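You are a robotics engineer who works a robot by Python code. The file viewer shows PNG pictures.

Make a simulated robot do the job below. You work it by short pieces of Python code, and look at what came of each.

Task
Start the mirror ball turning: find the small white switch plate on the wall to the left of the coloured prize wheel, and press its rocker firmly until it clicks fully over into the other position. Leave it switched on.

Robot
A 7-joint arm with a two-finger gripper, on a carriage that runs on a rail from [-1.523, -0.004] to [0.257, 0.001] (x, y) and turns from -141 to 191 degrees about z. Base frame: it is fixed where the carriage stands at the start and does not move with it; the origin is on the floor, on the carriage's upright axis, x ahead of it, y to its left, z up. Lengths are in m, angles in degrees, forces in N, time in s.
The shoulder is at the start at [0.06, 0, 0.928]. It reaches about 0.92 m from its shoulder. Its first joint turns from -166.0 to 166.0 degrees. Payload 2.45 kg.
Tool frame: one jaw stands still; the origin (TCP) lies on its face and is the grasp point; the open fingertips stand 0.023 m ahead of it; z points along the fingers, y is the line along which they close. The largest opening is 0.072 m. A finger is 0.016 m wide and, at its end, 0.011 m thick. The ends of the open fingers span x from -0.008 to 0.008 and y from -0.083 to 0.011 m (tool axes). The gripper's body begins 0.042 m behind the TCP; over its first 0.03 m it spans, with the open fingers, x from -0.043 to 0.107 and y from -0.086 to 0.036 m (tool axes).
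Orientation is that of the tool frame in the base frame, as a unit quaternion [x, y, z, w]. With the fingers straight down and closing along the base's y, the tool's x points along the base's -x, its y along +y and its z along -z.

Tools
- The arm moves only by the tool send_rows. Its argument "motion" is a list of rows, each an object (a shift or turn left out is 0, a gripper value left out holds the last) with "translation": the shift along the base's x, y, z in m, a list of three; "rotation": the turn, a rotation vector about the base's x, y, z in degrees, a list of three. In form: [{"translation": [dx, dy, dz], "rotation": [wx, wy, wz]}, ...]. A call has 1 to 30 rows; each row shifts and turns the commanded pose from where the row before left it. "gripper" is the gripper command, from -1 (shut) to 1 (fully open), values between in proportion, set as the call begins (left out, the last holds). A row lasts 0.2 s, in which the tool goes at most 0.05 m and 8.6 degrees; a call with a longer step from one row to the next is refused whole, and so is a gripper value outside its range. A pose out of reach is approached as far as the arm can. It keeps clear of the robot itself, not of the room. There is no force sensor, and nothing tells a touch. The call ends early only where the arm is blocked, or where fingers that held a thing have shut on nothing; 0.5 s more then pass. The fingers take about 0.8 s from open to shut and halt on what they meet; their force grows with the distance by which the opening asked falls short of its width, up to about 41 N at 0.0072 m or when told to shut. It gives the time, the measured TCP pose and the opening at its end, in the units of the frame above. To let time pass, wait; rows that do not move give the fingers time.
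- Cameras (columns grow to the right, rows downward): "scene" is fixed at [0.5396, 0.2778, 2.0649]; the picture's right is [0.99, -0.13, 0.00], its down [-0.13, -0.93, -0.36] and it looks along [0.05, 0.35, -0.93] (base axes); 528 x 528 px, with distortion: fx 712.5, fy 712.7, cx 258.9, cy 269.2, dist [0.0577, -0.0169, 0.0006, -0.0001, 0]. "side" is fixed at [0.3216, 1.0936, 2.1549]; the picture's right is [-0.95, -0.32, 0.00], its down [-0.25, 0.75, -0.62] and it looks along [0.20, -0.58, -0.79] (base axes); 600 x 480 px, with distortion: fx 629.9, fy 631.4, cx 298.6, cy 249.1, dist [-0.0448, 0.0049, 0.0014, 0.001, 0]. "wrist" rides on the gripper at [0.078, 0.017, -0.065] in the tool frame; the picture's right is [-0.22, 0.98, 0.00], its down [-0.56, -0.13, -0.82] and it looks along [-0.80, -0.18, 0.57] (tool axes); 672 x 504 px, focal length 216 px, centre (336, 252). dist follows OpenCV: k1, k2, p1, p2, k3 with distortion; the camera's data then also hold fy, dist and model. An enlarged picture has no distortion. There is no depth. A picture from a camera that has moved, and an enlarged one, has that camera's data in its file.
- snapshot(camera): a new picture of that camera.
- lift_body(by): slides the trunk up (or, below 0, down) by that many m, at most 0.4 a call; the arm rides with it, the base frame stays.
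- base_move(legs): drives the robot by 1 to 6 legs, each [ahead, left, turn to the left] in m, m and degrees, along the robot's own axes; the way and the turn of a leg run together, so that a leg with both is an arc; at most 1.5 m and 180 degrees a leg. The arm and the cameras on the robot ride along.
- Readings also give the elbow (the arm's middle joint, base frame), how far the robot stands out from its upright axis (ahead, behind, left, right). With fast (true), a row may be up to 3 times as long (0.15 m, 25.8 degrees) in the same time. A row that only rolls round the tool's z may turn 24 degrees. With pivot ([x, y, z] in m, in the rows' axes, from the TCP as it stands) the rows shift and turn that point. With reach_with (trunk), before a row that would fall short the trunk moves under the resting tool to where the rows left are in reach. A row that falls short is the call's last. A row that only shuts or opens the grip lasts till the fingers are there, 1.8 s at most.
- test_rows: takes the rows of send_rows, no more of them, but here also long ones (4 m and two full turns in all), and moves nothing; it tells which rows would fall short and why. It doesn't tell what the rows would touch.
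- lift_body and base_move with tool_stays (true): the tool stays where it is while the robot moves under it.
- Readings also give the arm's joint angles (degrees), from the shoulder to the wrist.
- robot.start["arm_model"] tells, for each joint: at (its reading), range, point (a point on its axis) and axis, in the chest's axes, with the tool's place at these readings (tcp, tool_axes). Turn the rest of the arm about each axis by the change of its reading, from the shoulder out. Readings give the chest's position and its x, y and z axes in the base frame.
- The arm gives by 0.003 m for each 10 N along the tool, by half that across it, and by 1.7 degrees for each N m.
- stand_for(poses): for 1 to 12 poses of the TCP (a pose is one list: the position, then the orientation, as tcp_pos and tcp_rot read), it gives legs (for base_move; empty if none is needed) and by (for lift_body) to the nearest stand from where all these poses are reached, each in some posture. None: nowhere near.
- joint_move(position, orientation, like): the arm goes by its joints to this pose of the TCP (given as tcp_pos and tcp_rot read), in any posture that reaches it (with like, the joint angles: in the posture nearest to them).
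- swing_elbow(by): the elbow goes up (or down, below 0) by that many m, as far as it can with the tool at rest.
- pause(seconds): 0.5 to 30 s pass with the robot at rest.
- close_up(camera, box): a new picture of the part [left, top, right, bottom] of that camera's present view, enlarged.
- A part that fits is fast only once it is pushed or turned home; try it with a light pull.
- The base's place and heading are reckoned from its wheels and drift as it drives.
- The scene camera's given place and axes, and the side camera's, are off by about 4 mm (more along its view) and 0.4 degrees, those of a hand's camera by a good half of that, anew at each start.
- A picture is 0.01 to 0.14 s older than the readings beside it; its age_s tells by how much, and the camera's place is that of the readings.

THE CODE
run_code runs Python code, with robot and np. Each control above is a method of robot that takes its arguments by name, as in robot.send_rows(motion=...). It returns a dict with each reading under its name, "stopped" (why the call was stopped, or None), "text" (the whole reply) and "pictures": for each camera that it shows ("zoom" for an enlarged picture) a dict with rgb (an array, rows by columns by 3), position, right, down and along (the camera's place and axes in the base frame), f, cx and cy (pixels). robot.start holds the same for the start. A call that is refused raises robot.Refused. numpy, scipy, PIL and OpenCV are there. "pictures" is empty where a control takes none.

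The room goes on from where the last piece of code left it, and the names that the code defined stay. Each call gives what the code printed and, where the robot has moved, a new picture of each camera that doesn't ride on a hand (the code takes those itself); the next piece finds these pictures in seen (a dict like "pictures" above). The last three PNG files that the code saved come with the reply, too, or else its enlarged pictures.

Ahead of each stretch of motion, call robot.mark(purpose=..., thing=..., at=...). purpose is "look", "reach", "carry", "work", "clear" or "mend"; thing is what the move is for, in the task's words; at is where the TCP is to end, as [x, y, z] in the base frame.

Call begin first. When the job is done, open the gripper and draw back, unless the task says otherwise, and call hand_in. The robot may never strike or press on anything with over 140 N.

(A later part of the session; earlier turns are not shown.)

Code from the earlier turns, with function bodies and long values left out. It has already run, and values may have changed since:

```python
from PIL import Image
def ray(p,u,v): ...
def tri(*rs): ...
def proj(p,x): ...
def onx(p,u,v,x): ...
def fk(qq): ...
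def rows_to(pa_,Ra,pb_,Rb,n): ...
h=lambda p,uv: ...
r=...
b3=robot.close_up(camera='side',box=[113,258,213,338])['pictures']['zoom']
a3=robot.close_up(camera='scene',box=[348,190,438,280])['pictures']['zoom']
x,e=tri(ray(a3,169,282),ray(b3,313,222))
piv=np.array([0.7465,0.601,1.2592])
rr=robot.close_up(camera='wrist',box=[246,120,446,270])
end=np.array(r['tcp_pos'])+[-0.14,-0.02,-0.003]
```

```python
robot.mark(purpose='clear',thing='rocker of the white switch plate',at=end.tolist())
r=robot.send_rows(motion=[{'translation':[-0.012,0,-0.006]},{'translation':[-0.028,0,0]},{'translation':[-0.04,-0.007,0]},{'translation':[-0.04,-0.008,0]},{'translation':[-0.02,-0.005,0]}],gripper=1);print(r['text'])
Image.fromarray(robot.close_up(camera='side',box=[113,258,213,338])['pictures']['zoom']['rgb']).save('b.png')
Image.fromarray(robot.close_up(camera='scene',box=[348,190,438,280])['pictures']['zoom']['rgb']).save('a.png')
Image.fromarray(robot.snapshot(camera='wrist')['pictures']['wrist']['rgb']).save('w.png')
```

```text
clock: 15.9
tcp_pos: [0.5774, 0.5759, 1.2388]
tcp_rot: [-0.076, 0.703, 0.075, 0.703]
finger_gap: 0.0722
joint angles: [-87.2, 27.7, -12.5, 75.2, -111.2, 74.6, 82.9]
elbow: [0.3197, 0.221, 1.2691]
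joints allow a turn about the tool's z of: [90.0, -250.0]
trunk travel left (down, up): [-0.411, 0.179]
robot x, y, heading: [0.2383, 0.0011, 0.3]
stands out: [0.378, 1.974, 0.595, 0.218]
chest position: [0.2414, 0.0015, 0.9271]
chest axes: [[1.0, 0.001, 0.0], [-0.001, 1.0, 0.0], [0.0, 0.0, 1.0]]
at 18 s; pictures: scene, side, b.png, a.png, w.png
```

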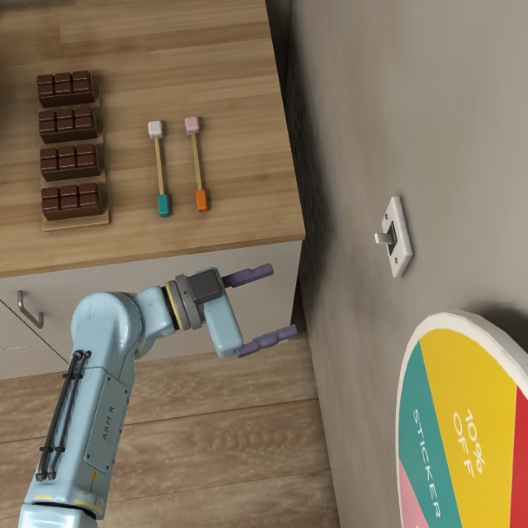

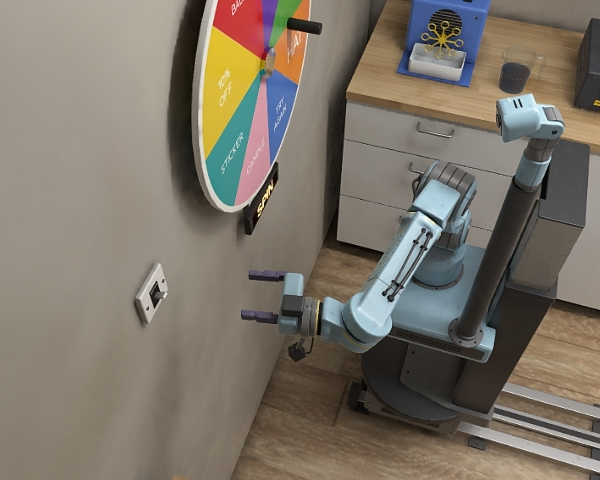

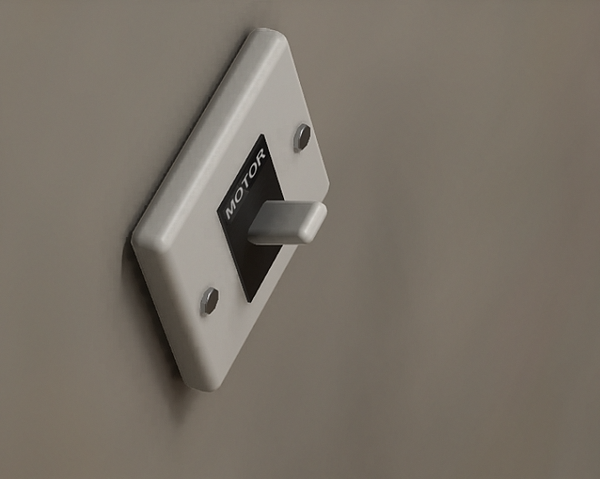

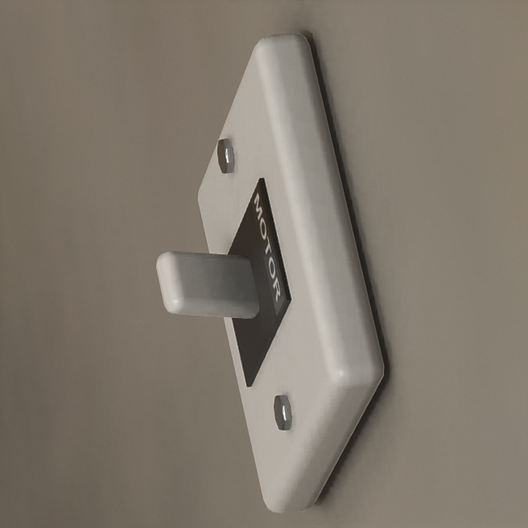

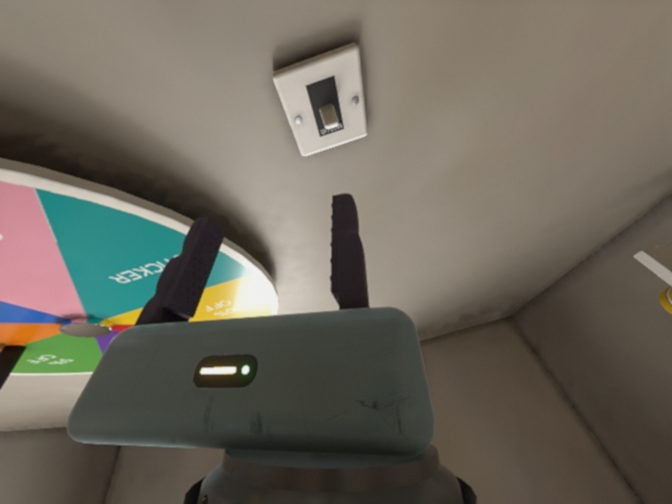

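Request:
hand_in()

```text
Handed in.
```

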